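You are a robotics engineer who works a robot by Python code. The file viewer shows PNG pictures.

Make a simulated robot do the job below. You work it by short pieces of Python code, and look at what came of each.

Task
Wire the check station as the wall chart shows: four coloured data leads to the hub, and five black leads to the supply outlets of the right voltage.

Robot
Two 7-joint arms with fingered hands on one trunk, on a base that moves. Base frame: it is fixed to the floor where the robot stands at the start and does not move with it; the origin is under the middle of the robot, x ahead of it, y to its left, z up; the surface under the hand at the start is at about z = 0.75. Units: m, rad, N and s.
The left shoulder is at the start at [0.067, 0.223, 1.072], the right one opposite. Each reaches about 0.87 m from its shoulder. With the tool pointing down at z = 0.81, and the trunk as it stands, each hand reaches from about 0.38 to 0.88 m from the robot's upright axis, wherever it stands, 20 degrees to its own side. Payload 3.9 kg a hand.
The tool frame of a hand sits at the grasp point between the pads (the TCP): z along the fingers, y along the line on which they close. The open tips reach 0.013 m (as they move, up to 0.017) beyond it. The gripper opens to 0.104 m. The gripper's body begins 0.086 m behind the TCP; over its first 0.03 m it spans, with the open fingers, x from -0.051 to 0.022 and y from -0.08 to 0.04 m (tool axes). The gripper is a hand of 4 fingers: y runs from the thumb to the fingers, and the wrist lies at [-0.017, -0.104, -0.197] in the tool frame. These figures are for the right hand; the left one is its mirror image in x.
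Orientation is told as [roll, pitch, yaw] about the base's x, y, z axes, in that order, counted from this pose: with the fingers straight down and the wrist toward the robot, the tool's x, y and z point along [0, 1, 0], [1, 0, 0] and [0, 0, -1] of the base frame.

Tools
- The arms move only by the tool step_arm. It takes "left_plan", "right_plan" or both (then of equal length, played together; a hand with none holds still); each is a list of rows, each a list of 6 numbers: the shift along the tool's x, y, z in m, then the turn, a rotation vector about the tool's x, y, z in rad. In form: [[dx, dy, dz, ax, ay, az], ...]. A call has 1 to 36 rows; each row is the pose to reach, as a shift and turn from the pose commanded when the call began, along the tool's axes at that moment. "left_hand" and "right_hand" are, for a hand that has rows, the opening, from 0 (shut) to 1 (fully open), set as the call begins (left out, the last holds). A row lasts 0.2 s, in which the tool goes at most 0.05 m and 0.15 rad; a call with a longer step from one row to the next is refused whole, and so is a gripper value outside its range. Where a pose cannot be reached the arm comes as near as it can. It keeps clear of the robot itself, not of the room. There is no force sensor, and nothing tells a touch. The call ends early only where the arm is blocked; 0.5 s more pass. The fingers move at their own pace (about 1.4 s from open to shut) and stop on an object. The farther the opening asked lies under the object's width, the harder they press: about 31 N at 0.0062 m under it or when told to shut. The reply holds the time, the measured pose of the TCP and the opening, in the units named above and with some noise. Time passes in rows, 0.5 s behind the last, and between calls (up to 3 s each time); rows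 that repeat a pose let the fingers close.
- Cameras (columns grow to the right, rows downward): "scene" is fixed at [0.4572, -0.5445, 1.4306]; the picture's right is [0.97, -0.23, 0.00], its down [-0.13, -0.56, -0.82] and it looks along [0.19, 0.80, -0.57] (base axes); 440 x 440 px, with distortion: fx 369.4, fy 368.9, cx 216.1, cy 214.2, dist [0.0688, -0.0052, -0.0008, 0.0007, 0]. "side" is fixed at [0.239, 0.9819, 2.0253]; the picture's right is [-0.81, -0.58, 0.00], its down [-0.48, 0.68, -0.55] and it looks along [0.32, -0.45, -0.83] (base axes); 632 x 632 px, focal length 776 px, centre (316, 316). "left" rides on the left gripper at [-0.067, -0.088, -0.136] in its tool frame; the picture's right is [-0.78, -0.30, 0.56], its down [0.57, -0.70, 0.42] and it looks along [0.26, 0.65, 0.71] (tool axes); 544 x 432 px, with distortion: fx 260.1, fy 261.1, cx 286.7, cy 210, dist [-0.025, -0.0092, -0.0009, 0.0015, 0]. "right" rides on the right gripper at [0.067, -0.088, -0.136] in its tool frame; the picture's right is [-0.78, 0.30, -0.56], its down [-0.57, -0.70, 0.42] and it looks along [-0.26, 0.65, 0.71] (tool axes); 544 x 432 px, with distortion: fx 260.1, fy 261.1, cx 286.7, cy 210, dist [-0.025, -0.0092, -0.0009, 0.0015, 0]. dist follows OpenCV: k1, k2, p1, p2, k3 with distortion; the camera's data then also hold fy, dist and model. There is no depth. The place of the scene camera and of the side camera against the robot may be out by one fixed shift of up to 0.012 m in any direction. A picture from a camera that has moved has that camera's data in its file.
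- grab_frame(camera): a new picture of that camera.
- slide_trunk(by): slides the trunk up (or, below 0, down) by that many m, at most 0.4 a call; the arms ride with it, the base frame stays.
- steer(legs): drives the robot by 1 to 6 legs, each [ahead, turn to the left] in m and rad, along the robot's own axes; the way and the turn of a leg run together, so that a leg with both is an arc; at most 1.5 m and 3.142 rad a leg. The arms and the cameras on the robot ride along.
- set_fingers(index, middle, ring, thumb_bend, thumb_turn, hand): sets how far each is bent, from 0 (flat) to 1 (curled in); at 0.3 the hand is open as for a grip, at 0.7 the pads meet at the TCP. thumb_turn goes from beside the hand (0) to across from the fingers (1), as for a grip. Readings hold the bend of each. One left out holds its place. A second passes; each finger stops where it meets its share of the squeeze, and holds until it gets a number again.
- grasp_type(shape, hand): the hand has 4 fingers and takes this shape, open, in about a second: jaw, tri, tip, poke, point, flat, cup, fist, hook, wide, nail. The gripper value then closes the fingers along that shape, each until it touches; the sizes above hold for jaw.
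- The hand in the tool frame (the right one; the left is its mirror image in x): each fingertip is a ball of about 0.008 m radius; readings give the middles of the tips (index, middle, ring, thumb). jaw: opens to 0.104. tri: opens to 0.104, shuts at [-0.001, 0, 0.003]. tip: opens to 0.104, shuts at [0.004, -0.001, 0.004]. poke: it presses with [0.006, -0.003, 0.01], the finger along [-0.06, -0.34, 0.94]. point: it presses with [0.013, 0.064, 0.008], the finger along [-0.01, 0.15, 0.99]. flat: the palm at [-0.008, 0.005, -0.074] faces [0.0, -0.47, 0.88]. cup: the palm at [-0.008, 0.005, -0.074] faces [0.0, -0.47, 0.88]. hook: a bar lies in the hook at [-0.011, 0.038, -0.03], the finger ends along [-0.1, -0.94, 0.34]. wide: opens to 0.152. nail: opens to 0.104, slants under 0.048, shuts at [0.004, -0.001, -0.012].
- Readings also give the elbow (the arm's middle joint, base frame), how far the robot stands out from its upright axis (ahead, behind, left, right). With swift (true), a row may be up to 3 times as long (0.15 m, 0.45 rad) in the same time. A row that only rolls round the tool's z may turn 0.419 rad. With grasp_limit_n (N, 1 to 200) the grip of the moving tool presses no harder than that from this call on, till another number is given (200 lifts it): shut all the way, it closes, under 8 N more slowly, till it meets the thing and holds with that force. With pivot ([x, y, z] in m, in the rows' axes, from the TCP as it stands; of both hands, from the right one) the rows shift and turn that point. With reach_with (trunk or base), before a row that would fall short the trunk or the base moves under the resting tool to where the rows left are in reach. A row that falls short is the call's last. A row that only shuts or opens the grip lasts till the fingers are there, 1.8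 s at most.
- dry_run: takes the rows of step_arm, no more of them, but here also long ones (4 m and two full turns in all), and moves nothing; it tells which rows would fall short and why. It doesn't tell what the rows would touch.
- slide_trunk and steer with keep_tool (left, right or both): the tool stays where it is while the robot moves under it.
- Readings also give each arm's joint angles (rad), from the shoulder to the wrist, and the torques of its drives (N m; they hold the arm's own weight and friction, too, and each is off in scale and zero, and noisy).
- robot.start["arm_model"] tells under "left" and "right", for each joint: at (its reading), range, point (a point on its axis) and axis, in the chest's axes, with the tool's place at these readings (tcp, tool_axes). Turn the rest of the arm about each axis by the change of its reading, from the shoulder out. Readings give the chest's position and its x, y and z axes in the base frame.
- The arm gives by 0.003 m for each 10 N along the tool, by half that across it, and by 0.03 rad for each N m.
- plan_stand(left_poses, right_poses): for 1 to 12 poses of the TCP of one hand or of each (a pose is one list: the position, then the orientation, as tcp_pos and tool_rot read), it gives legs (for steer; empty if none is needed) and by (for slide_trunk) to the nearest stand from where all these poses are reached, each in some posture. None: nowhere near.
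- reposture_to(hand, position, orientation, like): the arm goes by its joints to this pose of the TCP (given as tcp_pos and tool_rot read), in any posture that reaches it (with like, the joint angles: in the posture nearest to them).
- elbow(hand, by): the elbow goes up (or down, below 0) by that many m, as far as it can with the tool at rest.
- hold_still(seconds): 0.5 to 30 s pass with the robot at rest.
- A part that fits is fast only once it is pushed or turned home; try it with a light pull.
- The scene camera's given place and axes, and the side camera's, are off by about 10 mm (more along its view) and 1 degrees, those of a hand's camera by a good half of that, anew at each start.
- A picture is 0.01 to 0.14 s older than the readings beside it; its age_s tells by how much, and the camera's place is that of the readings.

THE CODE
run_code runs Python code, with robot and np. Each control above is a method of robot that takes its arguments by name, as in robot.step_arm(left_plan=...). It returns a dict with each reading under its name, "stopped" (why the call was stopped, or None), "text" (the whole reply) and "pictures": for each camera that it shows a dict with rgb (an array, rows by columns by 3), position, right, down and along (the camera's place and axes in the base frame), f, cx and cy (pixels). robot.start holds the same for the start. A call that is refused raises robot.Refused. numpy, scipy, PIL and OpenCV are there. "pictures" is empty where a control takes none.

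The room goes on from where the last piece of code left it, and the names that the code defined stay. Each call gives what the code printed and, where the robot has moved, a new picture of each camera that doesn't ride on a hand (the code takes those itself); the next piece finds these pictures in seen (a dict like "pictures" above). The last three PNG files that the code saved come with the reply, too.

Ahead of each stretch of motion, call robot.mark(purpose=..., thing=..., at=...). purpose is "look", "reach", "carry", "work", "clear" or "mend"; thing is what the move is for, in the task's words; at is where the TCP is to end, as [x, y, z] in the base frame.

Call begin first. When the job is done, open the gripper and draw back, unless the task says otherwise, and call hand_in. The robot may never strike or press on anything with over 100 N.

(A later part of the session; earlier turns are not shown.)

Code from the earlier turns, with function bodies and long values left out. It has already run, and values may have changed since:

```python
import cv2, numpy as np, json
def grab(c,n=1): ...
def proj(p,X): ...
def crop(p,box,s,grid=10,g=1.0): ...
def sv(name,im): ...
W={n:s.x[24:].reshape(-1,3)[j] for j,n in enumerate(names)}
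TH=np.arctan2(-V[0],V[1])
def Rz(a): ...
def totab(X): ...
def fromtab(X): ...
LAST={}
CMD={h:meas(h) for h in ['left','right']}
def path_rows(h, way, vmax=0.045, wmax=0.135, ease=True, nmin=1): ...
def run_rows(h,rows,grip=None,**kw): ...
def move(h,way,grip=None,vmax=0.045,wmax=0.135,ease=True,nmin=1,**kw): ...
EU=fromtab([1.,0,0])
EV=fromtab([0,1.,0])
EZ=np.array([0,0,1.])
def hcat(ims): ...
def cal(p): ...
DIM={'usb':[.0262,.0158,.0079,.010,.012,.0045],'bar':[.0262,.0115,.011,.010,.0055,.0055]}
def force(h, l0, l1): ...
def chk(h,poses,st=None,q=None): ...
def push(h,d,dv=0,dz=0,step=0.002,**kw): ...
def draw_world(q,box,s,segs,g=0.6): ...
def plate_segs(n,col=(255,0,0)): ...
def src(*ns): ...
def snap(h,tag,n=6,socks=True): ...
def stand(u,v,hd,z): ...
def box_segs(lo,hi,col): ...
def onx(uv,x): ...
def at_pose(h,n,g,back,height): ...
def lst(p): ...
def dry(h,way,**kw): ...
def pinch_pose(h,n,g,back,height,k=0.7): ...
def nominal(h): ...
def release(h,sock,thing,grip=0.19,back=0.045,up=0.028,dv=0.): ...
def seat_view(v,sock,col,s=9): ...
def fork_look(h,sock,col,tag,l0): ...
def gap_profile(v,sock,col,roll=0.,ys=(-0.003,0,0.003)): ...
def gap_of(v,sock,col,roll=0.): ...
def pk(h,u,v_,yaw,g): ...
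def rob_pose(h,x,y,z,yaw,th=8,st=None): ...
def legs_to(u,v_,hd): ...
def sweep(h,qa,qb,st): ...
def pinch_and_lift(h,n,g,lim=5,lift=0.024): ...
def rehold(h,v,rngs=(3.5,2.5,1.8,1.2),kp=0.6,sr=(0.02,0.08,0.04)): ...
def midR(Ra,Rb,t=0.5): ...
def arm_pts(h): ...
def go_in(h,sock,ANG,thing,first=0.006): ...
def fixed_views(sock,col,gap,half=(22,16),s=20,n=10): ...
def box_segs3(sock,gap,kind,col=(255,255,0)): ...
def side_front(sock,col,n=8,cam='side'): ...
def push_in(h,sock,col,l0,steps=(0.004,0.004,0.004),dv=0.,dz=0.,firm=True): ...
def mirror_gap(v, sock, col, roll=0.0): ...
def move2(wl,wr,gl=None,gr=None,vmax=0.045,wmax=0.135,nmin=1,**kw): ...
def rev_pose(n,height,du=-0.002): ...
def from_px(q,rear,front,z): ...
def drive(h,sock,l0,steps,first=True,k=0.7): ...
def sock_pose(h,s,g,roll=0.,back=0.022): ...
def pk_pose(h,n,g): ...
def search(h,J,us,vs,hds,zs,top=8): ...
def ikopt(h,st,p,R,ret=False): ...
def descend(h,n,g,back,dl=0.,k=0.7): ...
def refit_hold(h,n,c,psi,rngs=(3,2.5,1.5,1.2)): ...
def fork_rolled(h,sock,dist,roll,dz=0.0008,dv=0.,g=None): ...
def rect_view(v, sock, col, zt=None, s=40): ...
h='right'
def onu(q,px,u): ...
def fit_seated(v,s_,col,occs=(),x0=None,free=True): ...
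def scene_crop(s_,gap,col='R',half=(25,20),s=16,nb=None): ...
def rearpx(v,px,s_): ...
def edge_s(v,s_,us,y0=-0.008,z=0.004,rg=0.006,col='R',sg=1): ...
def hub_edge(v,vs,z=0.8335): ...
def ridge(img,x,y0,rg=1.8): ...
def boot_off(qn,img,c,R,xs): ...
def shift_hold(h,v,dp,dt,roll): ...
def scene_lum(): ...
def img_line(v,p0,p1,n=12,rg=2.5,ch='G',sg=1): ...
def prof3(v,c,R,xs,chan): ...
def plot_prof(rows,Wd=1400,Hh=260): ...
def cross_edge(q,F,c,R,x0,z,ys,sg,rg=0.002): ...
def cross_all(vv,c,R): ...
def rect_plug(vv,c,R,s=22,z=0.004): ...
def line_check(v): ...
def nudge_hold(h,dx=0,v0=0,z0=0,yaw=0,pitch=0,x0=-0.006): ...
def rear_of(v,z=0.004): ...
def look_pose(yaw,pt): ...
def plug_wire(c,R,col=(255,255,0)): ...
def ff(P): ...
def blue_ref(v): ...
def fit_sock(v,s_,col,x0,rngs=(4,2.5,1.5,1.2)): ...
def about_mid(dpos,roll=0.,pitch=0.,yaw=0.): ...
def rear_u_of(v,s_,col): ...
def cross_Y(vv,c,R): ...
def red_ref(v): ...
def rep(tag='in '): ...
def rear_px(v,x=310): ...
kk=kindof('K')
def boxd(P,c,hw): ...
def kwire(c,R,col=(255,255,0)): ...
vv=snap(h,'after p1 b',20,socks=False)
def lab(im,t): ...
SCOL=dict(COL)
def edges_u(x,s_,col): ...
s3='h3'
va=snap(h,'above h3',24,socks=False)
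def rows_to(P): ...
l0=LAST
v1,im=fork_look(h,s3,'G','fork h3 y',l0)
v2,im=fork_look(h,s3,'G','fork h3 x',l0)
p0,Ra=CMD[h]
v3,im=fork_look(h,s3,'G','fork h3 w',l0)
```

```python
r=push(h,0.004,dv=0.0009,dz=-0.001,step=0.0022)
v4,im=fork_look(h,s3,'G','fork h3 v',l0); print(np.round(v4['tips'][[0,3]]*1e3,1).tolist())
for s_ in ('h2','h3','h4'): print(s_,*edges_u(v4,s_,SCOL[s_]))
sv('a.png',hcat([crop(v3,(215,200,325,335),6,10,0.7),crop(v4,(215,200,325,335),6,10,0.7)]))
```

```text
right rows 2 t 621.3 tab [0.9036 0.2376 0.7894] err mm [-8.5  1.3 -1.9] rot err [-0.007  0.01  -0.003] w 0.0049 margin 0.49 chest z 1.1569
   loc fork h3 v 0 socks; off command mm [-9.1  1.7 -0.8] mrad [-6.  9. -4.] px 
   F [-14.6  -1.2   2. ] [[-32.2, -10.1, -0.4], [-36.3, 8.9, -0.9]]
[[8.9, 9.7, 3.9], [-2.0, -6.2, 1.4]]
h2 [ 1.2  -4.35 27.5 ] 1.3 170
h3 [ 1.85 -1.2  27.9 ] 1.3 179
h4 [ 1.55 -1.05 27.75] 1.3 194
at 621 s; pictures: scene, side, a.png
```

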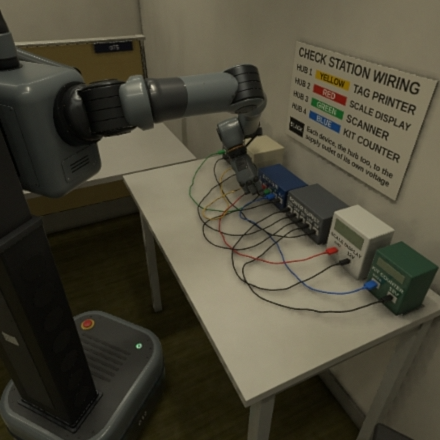

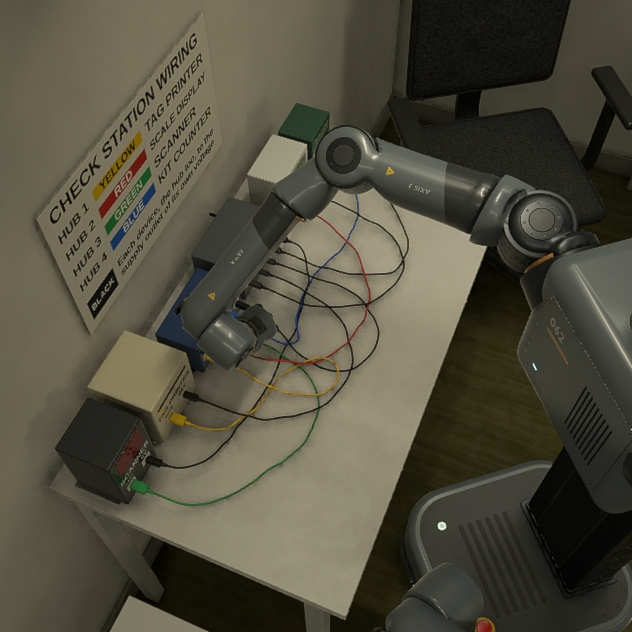

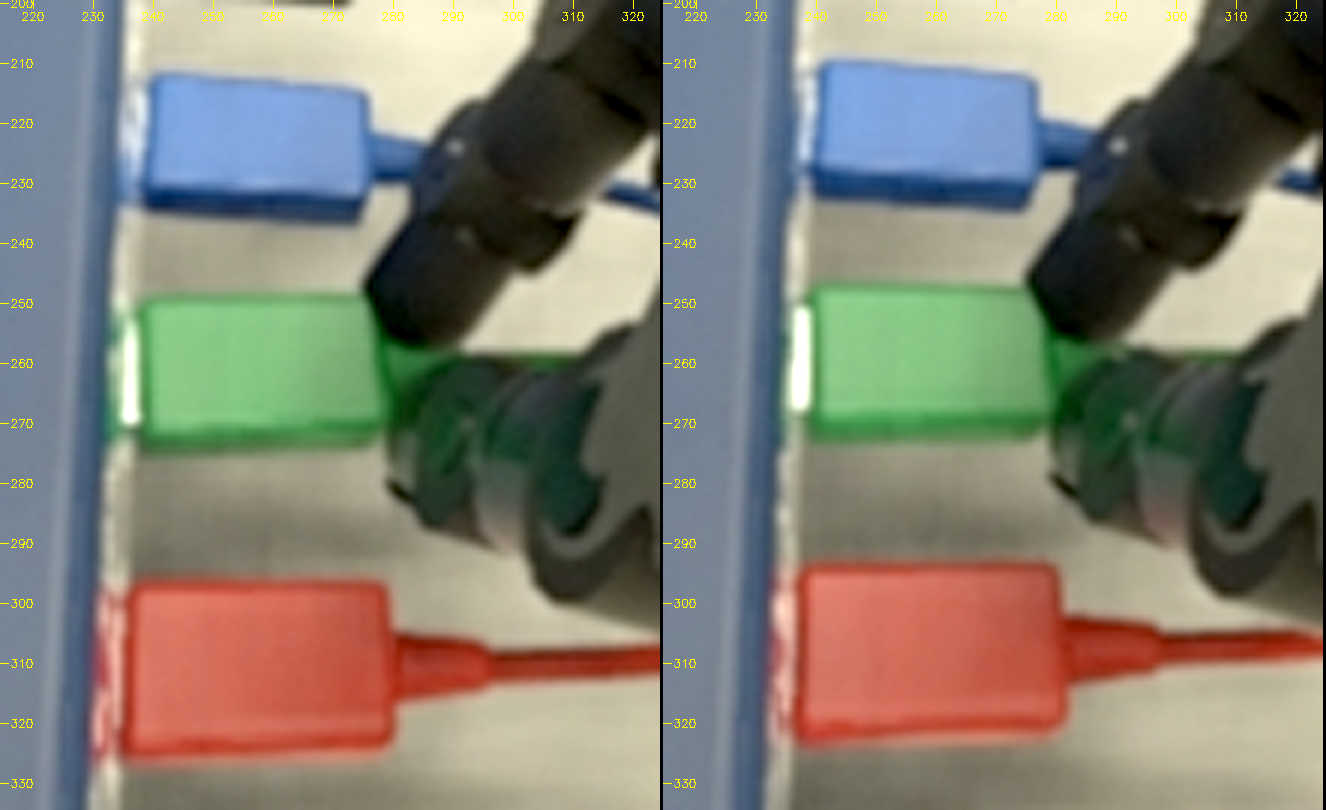

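```python
r=push(h,0.001,dv=0.0,dz=0.002,step=0.0012)
v5,im=fork_look(h,s3,'G','fork h3 u',l0); print(np.round(v5['tips'][[0,3]]*1e3,1).tolist())
v5=snap(h,'fork h3 u2',16,socks=False)
for s_ in ('h2','h3','h4'): print(s_,*edges_u(v5,s_,SCOL[s_]))
sv('a.png',hcat([crop(v4,(215,200,325,335),6,10,0.7),crop(v5,(215,200,325,335),6,10,0.7)]))
```

```text
right rows 2 t 622.2 tab [0.9045 0.2377 0.7925] err mm [-8.6  1.4 -0.8] rot err [-0.007  0.01  -0.003] w 0.004 margin 0.49 chest z 1.1569
   loc fork h3 u 0 socks; off command mm [-9.2  1.3 -0.3] mrad [-6.  9. -4.] px 
   F [-15.5  -0.6   1.5] [[-31.3, -10.5, 2.1], [-36.3, 7.1, 2.1]]
[[8.9, 9.7, 3.9], [-2.0, -4.6, 0.6]]
   loc fork h3 u2 0 socks; off command mm [-9.2  1.3 -0.3] mrad [-6.  9. -4.] px 
h2 [ 0.75 -4.45 27.1 ] 0.9 172
h3 [ 1.05 -1.55 28.15] 0.9 181
h4 [ 1.1  -1.5  27.55] 0.9 195
at 622 s; pictures: scene, side, a.png
```

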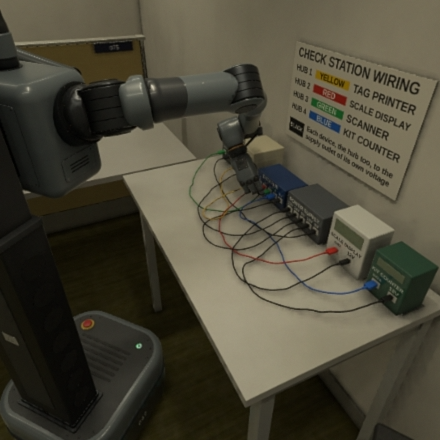

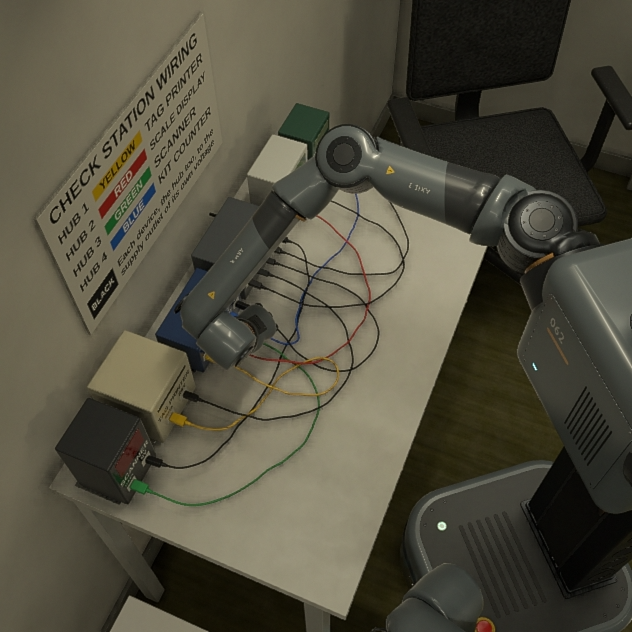

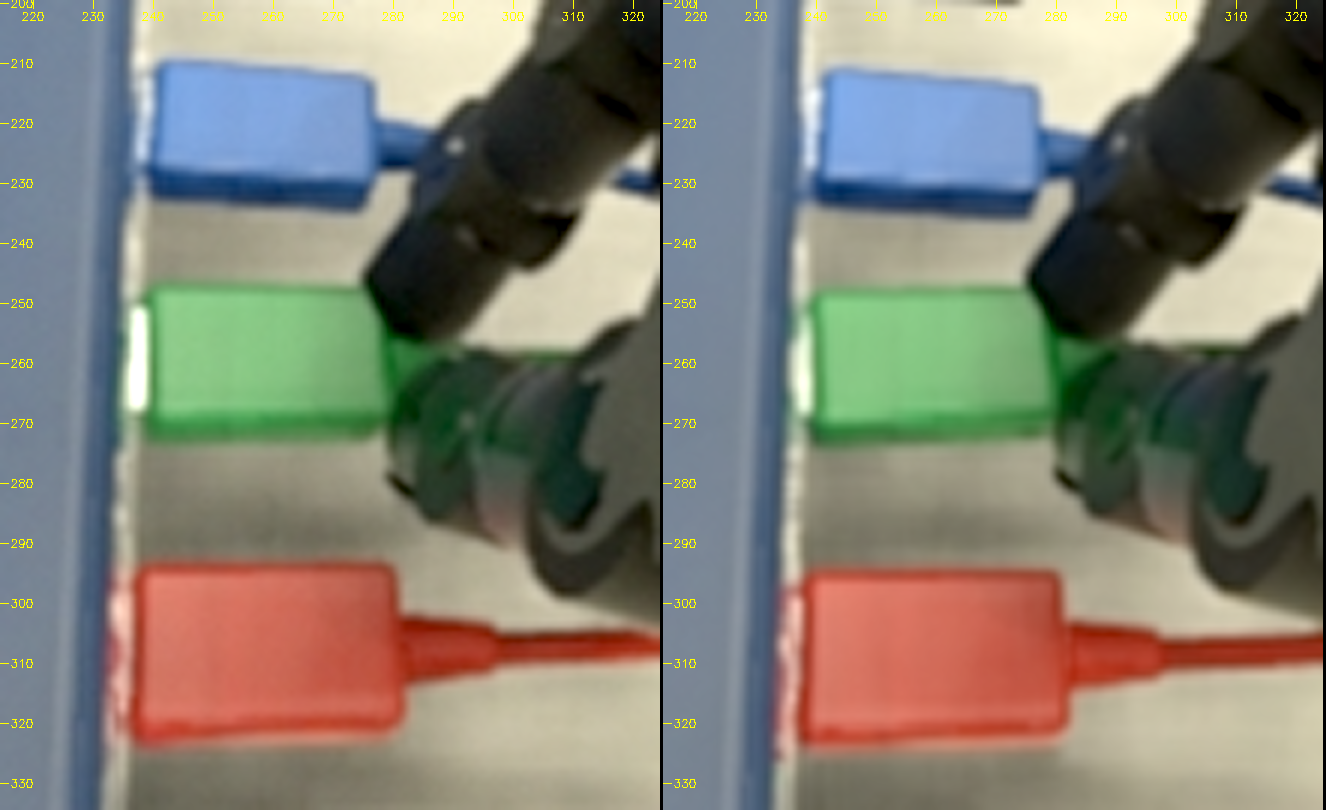

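```python
push(h,-0.0077,dz=-0.0008,step=0.004)
print('F',force(h,l0,LAST))
p0,Ra=CMD[h]
robot.mark(purpose='clear',thing="green data lead at hub 3",at=lst(p0-EU*0.02+EZ*0.036))
run_rows(h,[[0.]*6],grip=0.115)
move(h,[(p0-EU*0.005+EZ*0.014,Ra),(p0-EU*0.02+EZ*0.036,Ra)],vmax=0.015)
vb=snap(h,'after h3 z',24,socks=False)
for s_ in ('h1','h2','h3','h4'): print(s_,*edges_u(vb,s_,SCOL[s_]))
sv('a.png',hcat([crop(va,(170,170,330,400),4,10,0.7),crop(vb,(170,170,330,400),4,10,0.7)]))
sv('b.png',hcat([lab(rect_view(vb,s_,SCOL[s_],s=18),s_) for s_ in ('h1','h2','h3','h4')]))
for s_ in ('h1','h2','h3','h4'):
    c_,R_,im=fit_sock(vb,s_,SCOL[s_],[0.009,0,0,0,0,0])
```

```text
right rows 2 t 623.0 tab [0.9035 0.2373 0.7916] err mm [-1.9  1.  -0.9] rot err [-0.004  0.003 -0.005] w 0.0047 margin 0.49 chest z 1.1564
F [-4.9  0.5  1. ]
right rows 1 t 624.1 tab [0.9028 0.2363 0.7916] err mm [-2.6  0.1 -0.9] rot err [-0.004  0.003  0.001] w 0.0141 margin 0.49 chest z 1.1564
right rows 5 t 625.4 tab [0.8852 0.238  0.8273] err mm [-0.2  1.8 -1.2] rot err [-0.002  0.     0.001] w 0.0125 margin 0.43 chest z 1.1614
   loc after h3 z 0 socks; off command mm [-0.8  2.6 -1.3] mrad [-2.  1.  1.] px 
h1 [ 0.75 -1.2  27.25] 6.7 204
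h2 [ 0.55 -1.45 27.1 ] 6.7 208
h3 [ 0.9  -1.55 27.4 ] 6.7 216
h4 [ 1.15 -1.65 27.5 ] 6.7 228
after h3 z tip [9.2 0.6 0.1] rpy [ 2.5  2.3 -1.4] [(102, 0.09)] rear [-27.5   1.5   1.6]
after h3 z tip [9.5 0.8 3.9] rpy [-1.8 -4.6 -1.1] [(93, 0.06)] rear [-27.1   1.5   0.9]
after h3 z tip [ 9.2 -0.1  0.2] rpy [-0.3  2.  -0.7] [(81, 0.09)] rear [-27.5   0.4   1.5]
after h3 z tip [ 9.2 -0.2  0. ] rpy [ 1.3 -1.8 -2.9] [(73, 0.07)] rear [-27.5   1.7  -1.1]
at 625 s; pictures: scene, side, a.png, b.png
```

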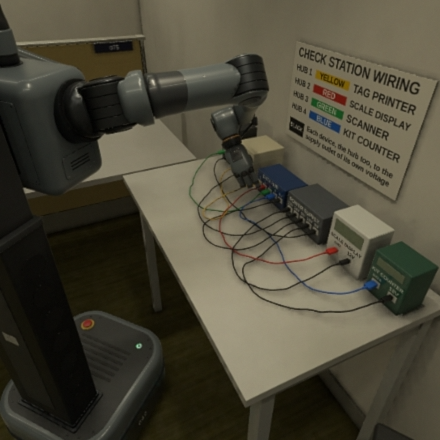

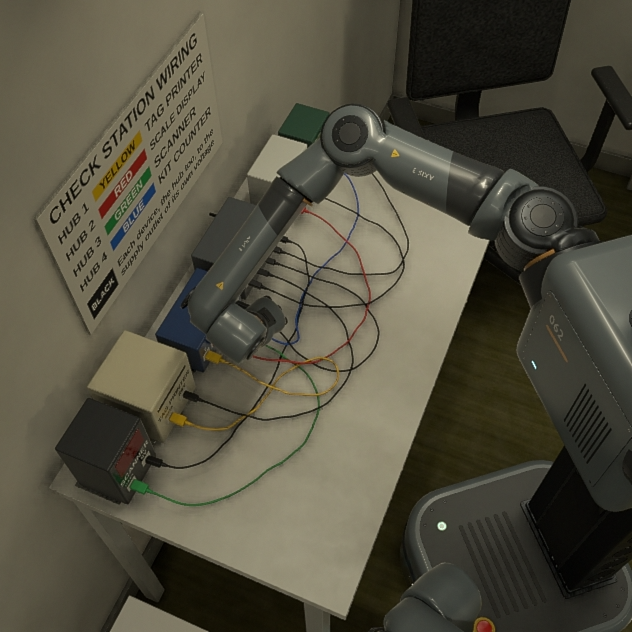

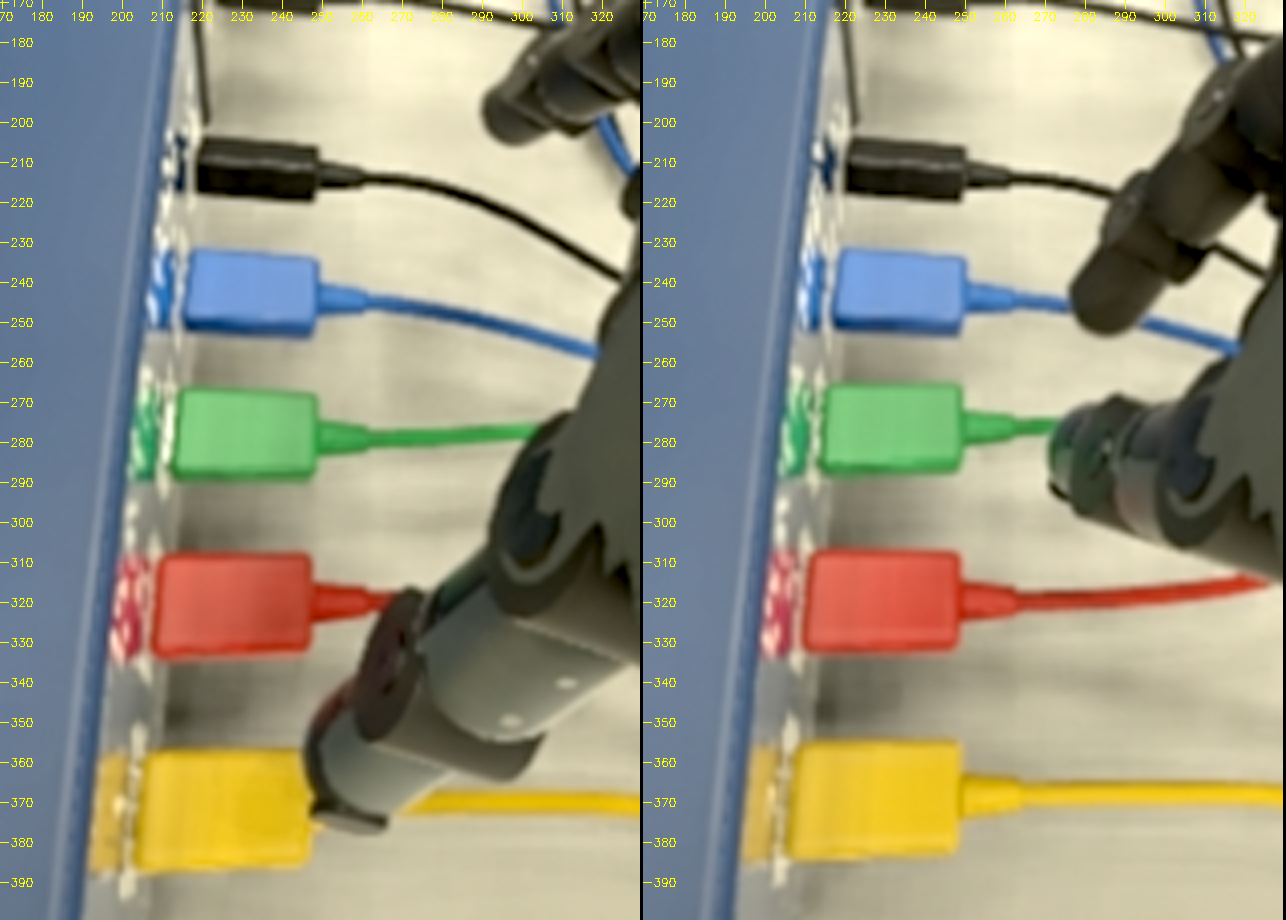

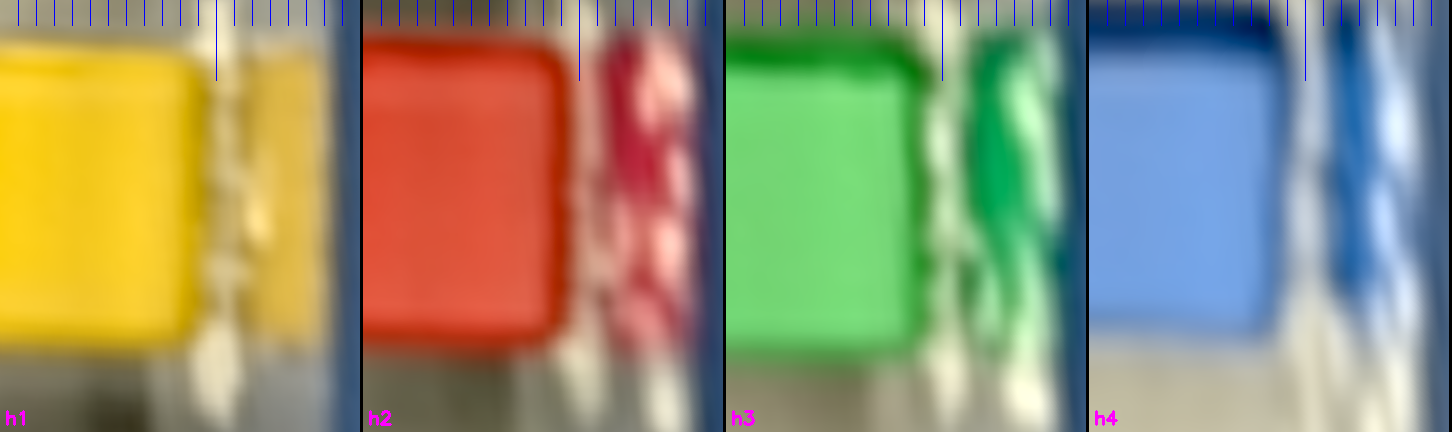

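```python
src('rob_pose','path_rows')
p0,Ra=CMD[h]
pe=fromtab(np.array([0.60,0.13,0.93]))
Re=Rz(np.radians(25))@Ra
way=[(fromtab(np.array([0.84,0.225,0.875])),midR(Ra,Re,0.15)),(pe,Re)]
print(chk(h,way)); r=dry(h,way,vmax=0.045)
print(len(path_rows(h,way)),LAST['robot x, y, heading'],np.round(totab(np.array(LAST['left_tcp_pos'])),3))
```

```text
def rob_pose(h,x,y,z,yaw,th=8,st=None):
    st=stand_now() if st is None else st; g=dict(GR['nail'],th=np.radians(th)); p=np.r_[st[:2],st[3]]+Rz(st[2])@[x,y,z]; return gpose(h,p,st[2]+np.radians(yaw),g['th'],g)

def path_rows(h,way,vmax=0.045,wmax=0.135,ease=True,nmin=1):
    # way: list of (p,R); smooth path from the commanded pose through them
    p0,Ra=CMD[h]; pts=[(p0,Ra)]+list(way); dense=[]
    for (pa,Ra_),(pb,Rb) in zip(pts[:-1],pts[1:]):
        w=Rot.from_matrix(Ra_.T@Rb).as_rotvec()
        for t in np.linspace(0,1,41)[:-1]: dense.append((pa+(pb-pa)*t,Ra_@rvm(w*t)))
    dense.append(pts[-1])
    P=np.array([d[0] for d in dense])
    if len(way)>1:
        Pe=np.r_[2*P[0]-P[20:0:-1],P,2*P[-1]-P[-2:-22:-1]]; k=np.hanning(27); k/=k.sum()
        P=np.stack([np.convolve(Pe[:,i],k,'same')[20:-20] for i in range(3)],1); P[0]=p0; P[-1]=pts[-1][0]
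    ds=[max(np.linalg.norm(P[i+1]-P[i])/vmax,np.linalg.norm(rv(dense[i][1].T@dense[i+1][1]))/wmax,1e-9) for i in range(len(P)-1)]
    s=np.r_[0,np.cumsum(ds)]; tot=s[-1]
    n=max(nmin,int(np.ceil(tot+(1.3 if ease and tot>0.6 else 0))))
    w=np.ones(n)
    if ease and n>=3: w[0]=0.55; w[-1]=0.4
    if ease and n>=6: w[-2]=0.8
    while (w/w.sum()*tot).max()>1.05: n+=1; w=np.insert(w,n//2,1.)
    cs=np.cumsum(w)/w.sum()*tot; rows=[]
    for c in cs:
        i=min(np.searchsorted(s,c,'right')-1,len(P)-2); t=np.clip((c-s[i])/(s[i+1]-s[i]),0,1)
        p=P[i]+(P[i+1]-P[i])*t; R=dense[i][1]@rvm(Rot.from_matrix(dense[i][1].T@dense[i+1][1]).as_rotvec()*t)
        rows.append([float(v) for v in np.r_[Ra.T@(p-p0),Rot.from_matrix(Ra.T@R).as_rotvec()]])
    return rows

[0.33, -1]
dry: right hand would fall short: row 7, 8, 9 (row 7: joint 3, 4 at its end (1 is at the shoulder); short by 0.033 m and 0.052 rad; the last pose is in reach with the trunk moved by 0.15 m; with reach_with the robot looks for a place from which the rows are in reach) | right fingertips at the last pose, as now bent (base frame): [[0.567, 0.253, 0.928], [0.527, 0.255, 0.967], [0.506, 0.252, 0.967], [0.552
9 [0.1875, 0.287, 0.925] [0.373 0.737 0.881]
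at 625 s; pictures: scene, side
```

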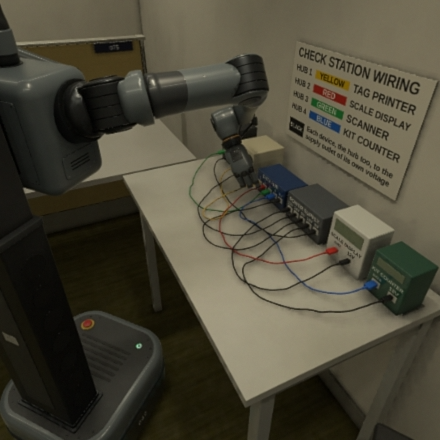

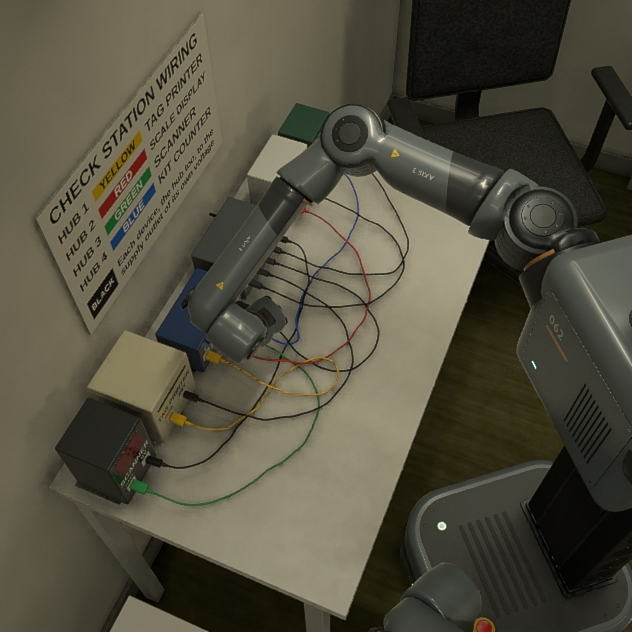

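```python
best=[]
for u_,v_,z_ in ((0.62,0.2,0.90),(0.64,0.25,0.90),(0.66,0.2,0.92),(0.62,0.3,0.90),(0.68,0.15,0.92),(0.6,0.25,0.88)):
    for yw in (30,50,70):
        pe=fromtab(np.array([u_,v_,z_])); Re=Rz(np.radians(yw))@Ra
        w_=[(fromtab(np.array([0.84,0.235,0.875])),midR(Ra,Re,0.15))]; w_+=[((w_[0][0]+pe)/2,midR(Ra,Re,0.57)),(pe,Re)]
        print(u_,v_,z_,yw,chk(h,w_))
```

```text
0.62 0.2 0.9 30 [0.33, 0.26, -1]
0.62 0.2 0.9 50 [0.34, 0.16, -1]
0.62 0.2 0.9 70 [0.35, 0.07, -1]
0.64 0.25 0.9 30 [0.33, 0.31, 0.08]
0.64 0.25 0.9 50 [0.34, 0.25, -1]
0.64 0.25 0.9 70 [0.35, 0.16, -1]
0.66 0.2 0.92 30 [0.33, 0.28, -1]
0.66 0.2 0.92 50 [0.34, 0.2, -1]
0.66 0.2 0.92 70 [0.35, 0.11, -1]
0.62 0.3 0.9 30 [0.33, 0.33, 0.22]
0.62 0.3 0.9 50 [0.34, 0.3, 0.07]
0.62 0.3 0.9 70 [0.35, 0.2, -1]
0.68 0.15 0.92 30 [0.33, 0.26, -1]
0.68 0.15 0.92 50 [0.34, 0.17, -1]
0.68 0.15 0.92 70 [0.35, 0.08, -1]
0.6 0.25 0.88 30 [0.33, 0.31, 0.08]
0.6 0.25 0.88 50 [0.34, 0.22, -1]
0.6 0.25 0.88 70 [0.35, 0.13, -1]
at 625 s; pictures: none, as the robot has not moved
```

```python
for u_,v_,z_ in ((0.64,0.25,0.92),(0.62,0.3,0.92),(0.66,0.28,0.93)):
    for yw in (0,10,20):
        pe=fromtab(np.array([u_,v_,z_])); Re=Rz(np.radians(yw))@Ra
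        w_=[(fromtab(np.array([0.84,0.24,0.875])),midR(Ra,Re,0.15))]; w_+=[((w_[0][0]+pe)/2,midR(Ra,Re,0.57)),(pe,Re)]
        print(u_,v_,z_,yw,chk(h,w_))
pe=fromtab(np.array([0.64,0.28,0.92])); Re=Rz(np.radians(15))@Ra
way=[(fromtab(np.array([0.84,0.24,0.878])),midR(Ra,Re,0.15)),(pe,Re)]
print(chk(h,way)); r=dry(h,way,vmax=0.04)
```

```text
0.64 0.25 0.92 0 [0.33, 0.29, 0.25]
0.64 0.25 0.92 10 [0.33, 0.29, 0.19]
0.64 0.25 0.92 20 [0.33, 0.29, 0.12]
0.62 0.3 0.92 0 [0.33, 0.3, 0.37]
0.62 0.3 0.92 10 [0.33, 0.31, 0.32]
0.62 0.3 0.92 20 [0.33, 0.31, 0.26]
0.66 0.28 0.93 0 [0.33, 0.29, 0.31]
0.66 0.28 0.93 10 [0.33, 0.29, 0.3]
0.66 0.28 0.93 20 [0.33, 0.3, 0.23]
[0.33, 0.25]
dry: every row is in reach | right fingertips at the last pose, as now bent (base frame): [[0.57, 0.406, 0.917], [0.531, 0.415, 0.956], [0.51, 0.415, 0.956], [0.559, 0.433, 0.918]]
at 625 s; pictures: scene, side
```

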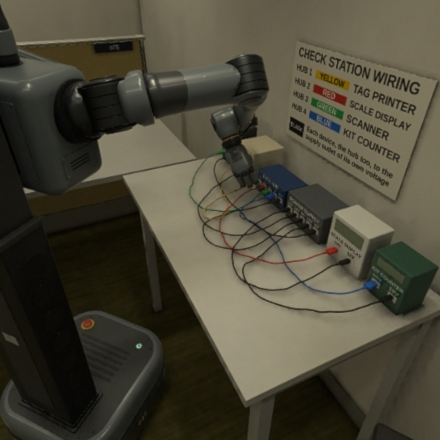

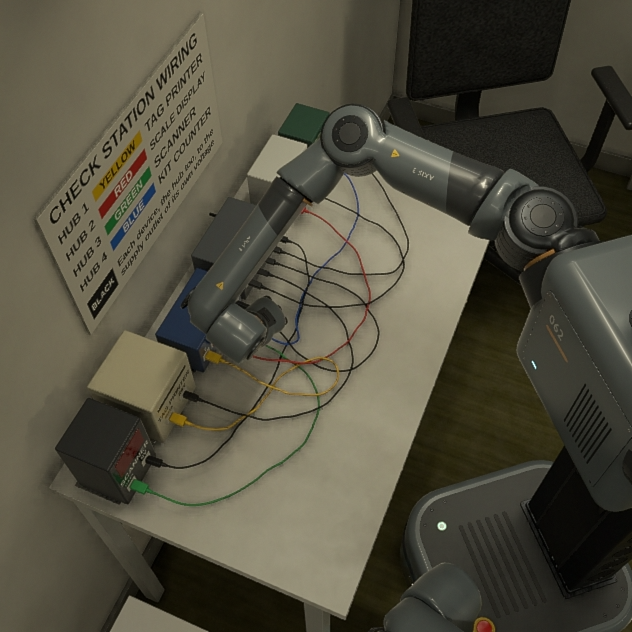

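```python
pe=fromtab(np.array([0.63,0.29,0.925])); way=[(fromtab(np.array([0.84,0.243,0.878])),Ra),(pe,Ra)]
rows=path_rows(h,way,vmax=0.04)
print(robot.dry_run(right_plan=rows)['text'][:60])
robot.mark(purpose='clear',thing='wired check station',at=lst(pe))
r=run_rows(h,rows,grip=1.0,grasp_limit_n=200,left_plan=[[0.]*6]*len(rows),left_hand=1.0)
print(r['left_width'],r['right_width'],r['stopped'])
sc=grab('scene',20); sd=grab('side',20)
sv('a.png',crop(sc,(180,105,440,330),5,0,0.8))
sv('b.png',crop(sd,(50,90,430,520),3,0,0.8))
```

```text
every row is in reach
right fingertips at the last pose, as 
right rows 9 t 627.7 tab [0.6305 0.291  0.9231] err mm [ 0.5  1.  -1.9] rot err [-0.003 -0.001  0.002] w 0.1017 margin 0.22 chest z 1.1582
0.0954 0.1017 None
at 647 s; pictures: scene, side, a.png, b.png
```

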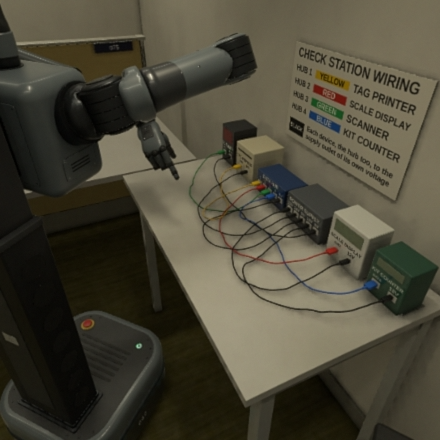

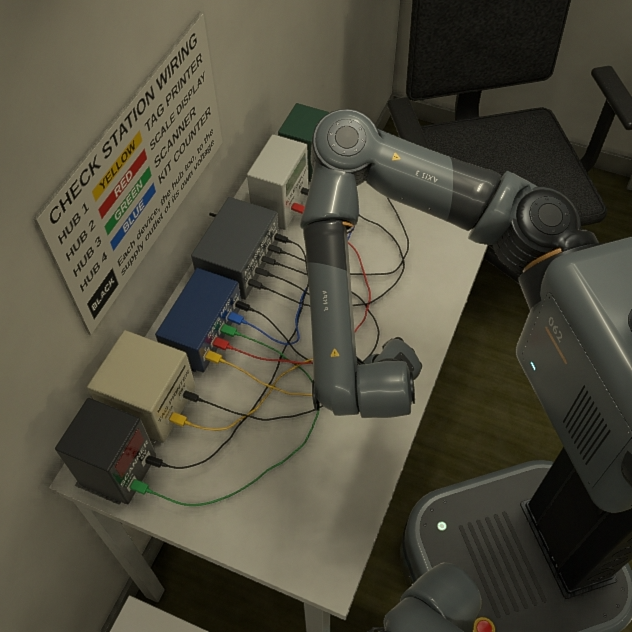

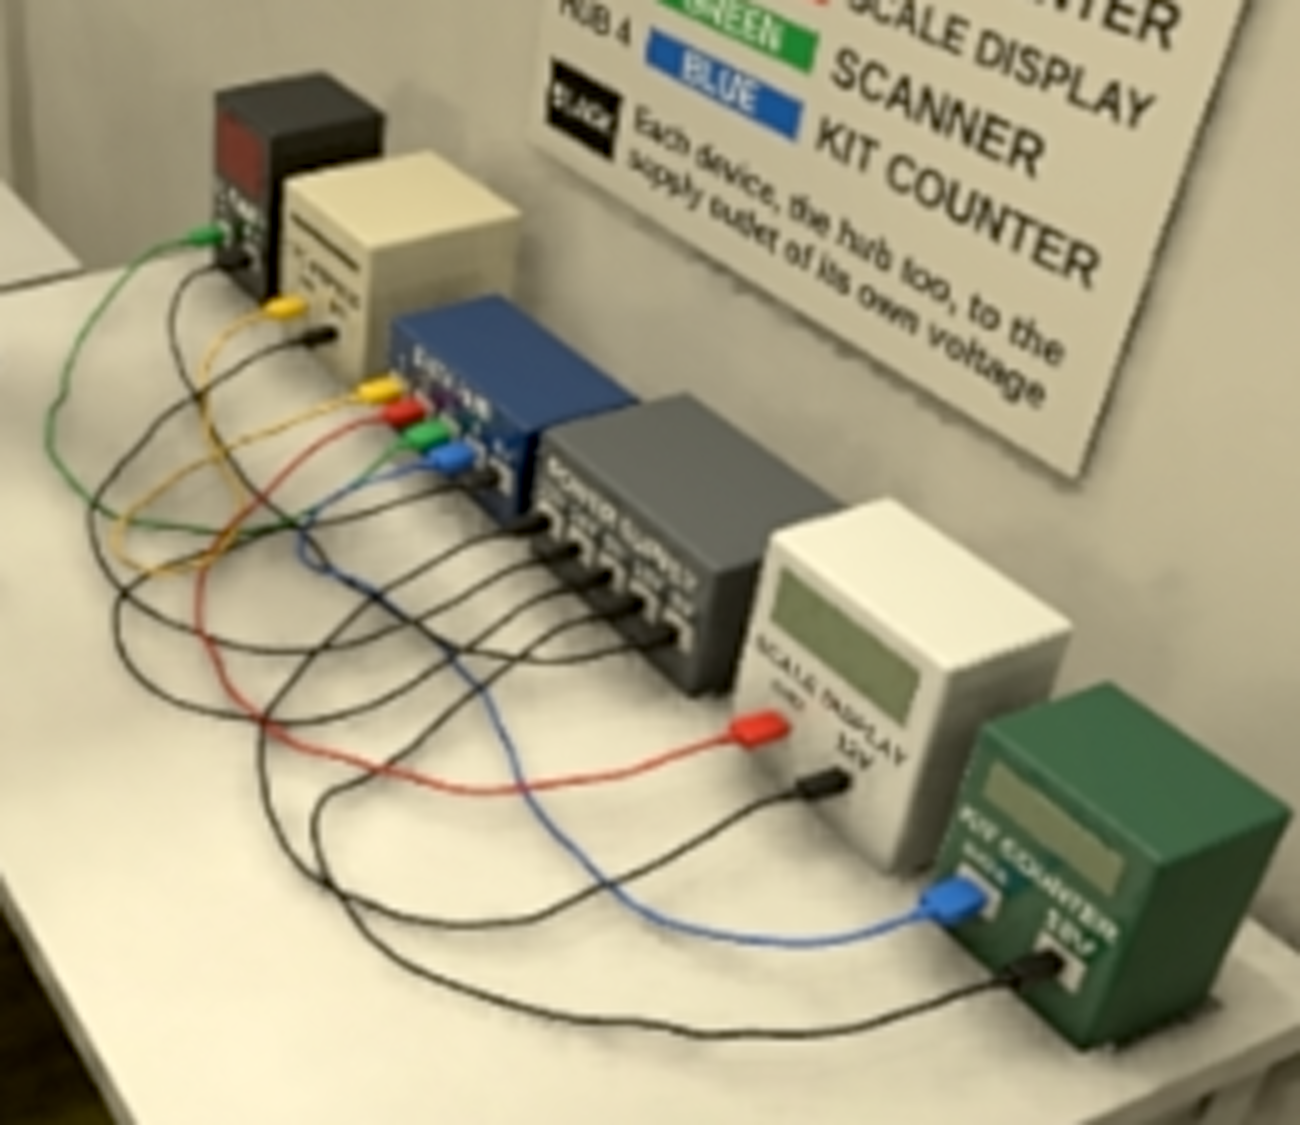

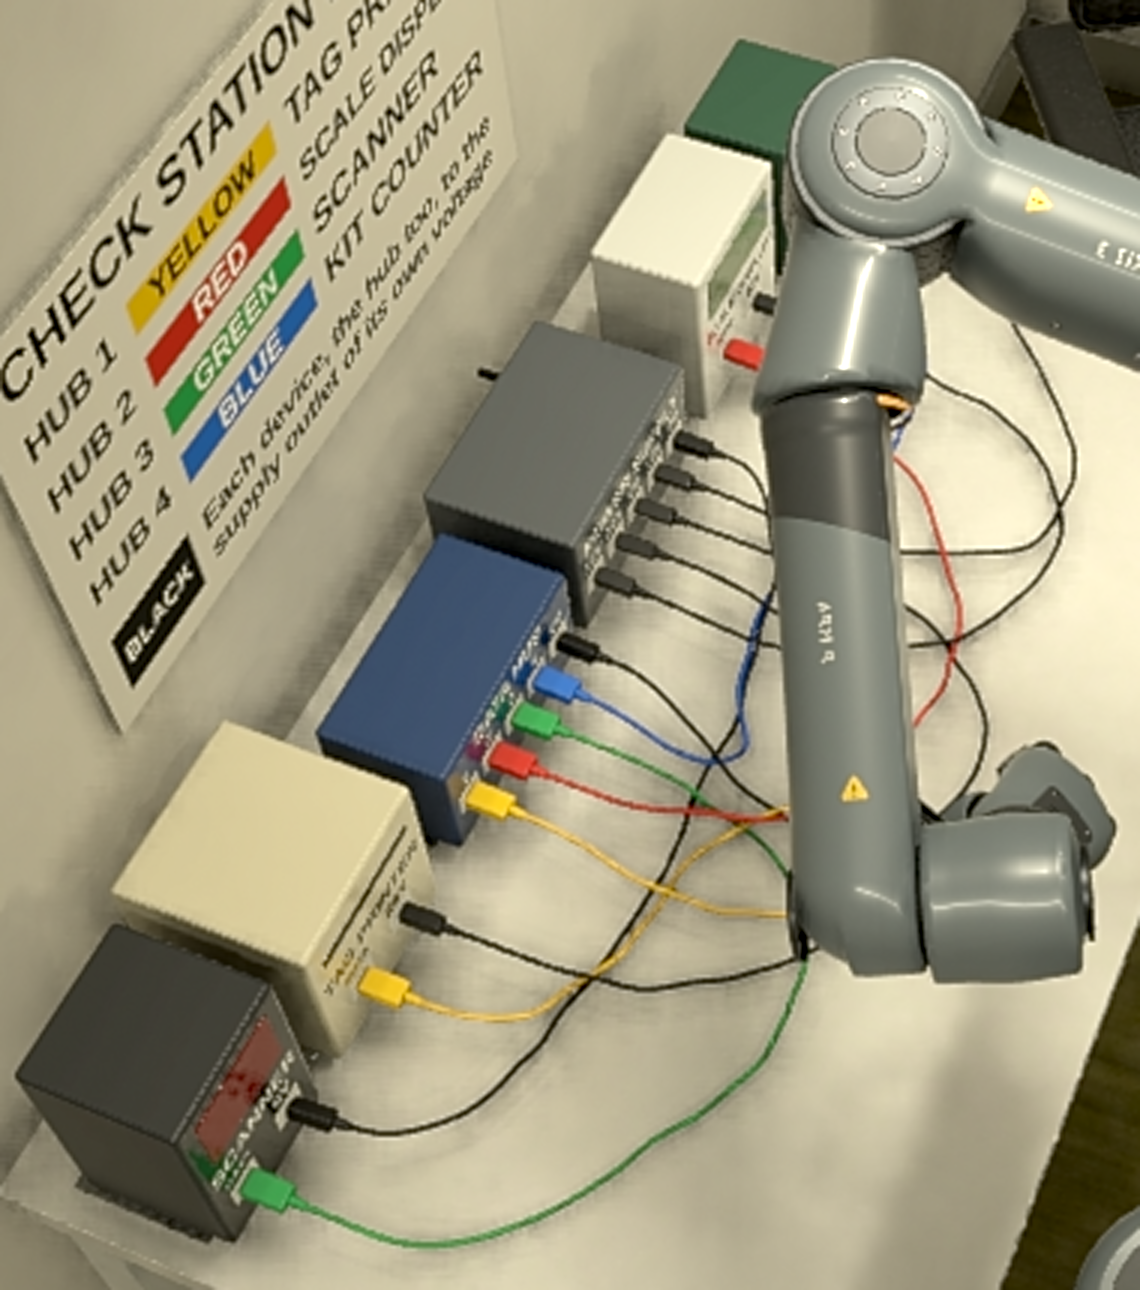

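```python
def home_wire(s_,col=(255,255,0)):
    dm=DIM['usb'] if s_ in SCOL else DIM[kk]; c=W[s_]-EU*(0.0012+dm[0]/2); R=Rz(TH)
    P=[c+R@np.array([x,y,z]) for x in (-dm[0]/2,dm[0]/2) for y in (-dm[1]/2,dm[1]/2) for z in (-dm[2]/2,dm[2]/2)]
    return [(P[i],P[j],col) for i in range(8) for j in range(i) if bin(i^j).count('1')==1]
q=cal(vv); segs=sum([home_wire(s_) for s_ in ('sdD','sdP','kcD','kcP','p5')],[])
sv('a.png',hcat([crop(vv,(180,65,255,175),8,10,0.6),draw_world(q,(180,65,255,175),8,segs)]))
for s_,c_ in (('sdD','R'),('sdP','K'),('kcD','B'),('kcP','K')): mirror_gap(vv,s_,c_)
gap_of(vv,'sdP','K'); gap_of(vv,'kcP','K'); print(edges_u(vv,'sdD','R'),edges_u(vv,'kcD','B'))
qn=cal(dict(sc,cam='scene',hand=None)); ims=[]
for s_ in ('sdD','sdP','kcD','kcP'):
    u_=proj(qn,W[s_]-EU*0.014)[0].astype(int); bx=(u_[0]-13,u_[1]-10,u_[0]+13,u_[1]+10); ims.append(lab(draw_world(qn,bx,14,home_wire(s_)+plate_segs(s_)),s_))
qs=cal(dict(sd,cam='side',hand=None)); im2=[]
for s_ in ('scD','scP','prD','prP'):
    u_=proj(qs,W[s_]-EU*0.014)[0].astype(int); bx=(u_[0]-13,u_[1]-10,u_[0]+13,u_[1]+10); im2.append(lab(draw_world(qs,bx,14,home_wire(s_)+plate_segs(s_)),s_))
im3=[]
for s_ in ('h1','h3','hP','p1'):
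    u_=proj(qs,W[s_]-EU*0.014)[0].astype(int); bx=(u_[0]-13,u_[1]-10,u_[0]+13,u_[1]+10); im3.append(lab(draw_world(qs,bx,14,home_wire(s_)+plate_segs(s_)),s_))
sv('b.png',np.vstack([hcat(ims),hcat(im2),hcat(im3)]))
```

```text
sdD: front 2.2 mirror -1.2 view 12.4 deg -> gap 1.15
   sdP: front 1.9 mirror -1.7 view 12.4 deg -> gap 1.41
   kcD: front 1.9 mirror -3.0 view 12.4 deg -> gap 1.90
   kcP: front 1.8 mirror -4.2 view 12.4 deg -> gap 2.61
   sdP front 2.2 rear 27.6
   kcP front 1.8 rear 27.6
(array([ 2.25, -1.15, 28.55]), np.float64(12.4), 357) (array([ 1.9, -3. , 28.4]), np.float64(12.4), 482)
at 647 s; pictures: a.png, b.png
```

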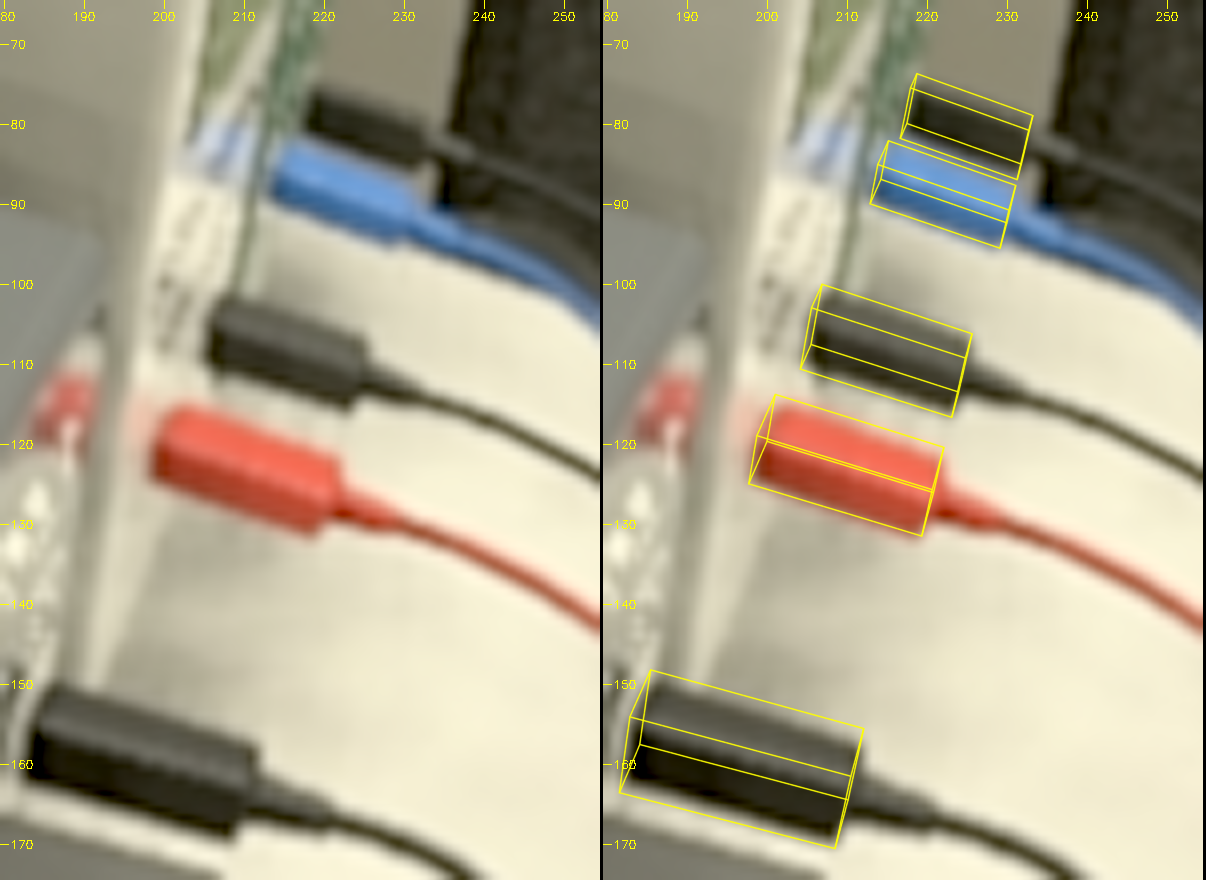

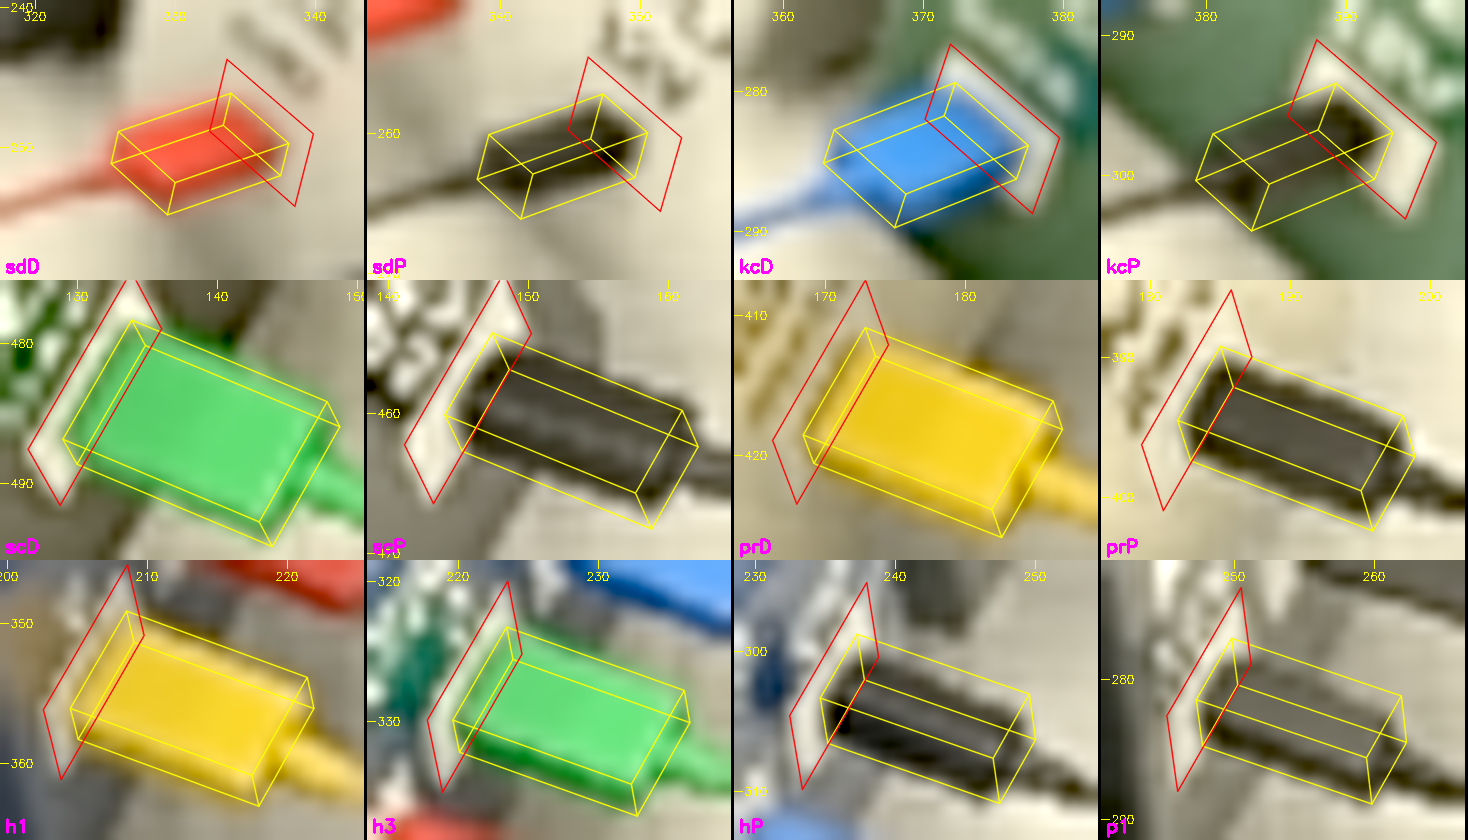

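Request:
hand_in()

```text
Handed in.
```

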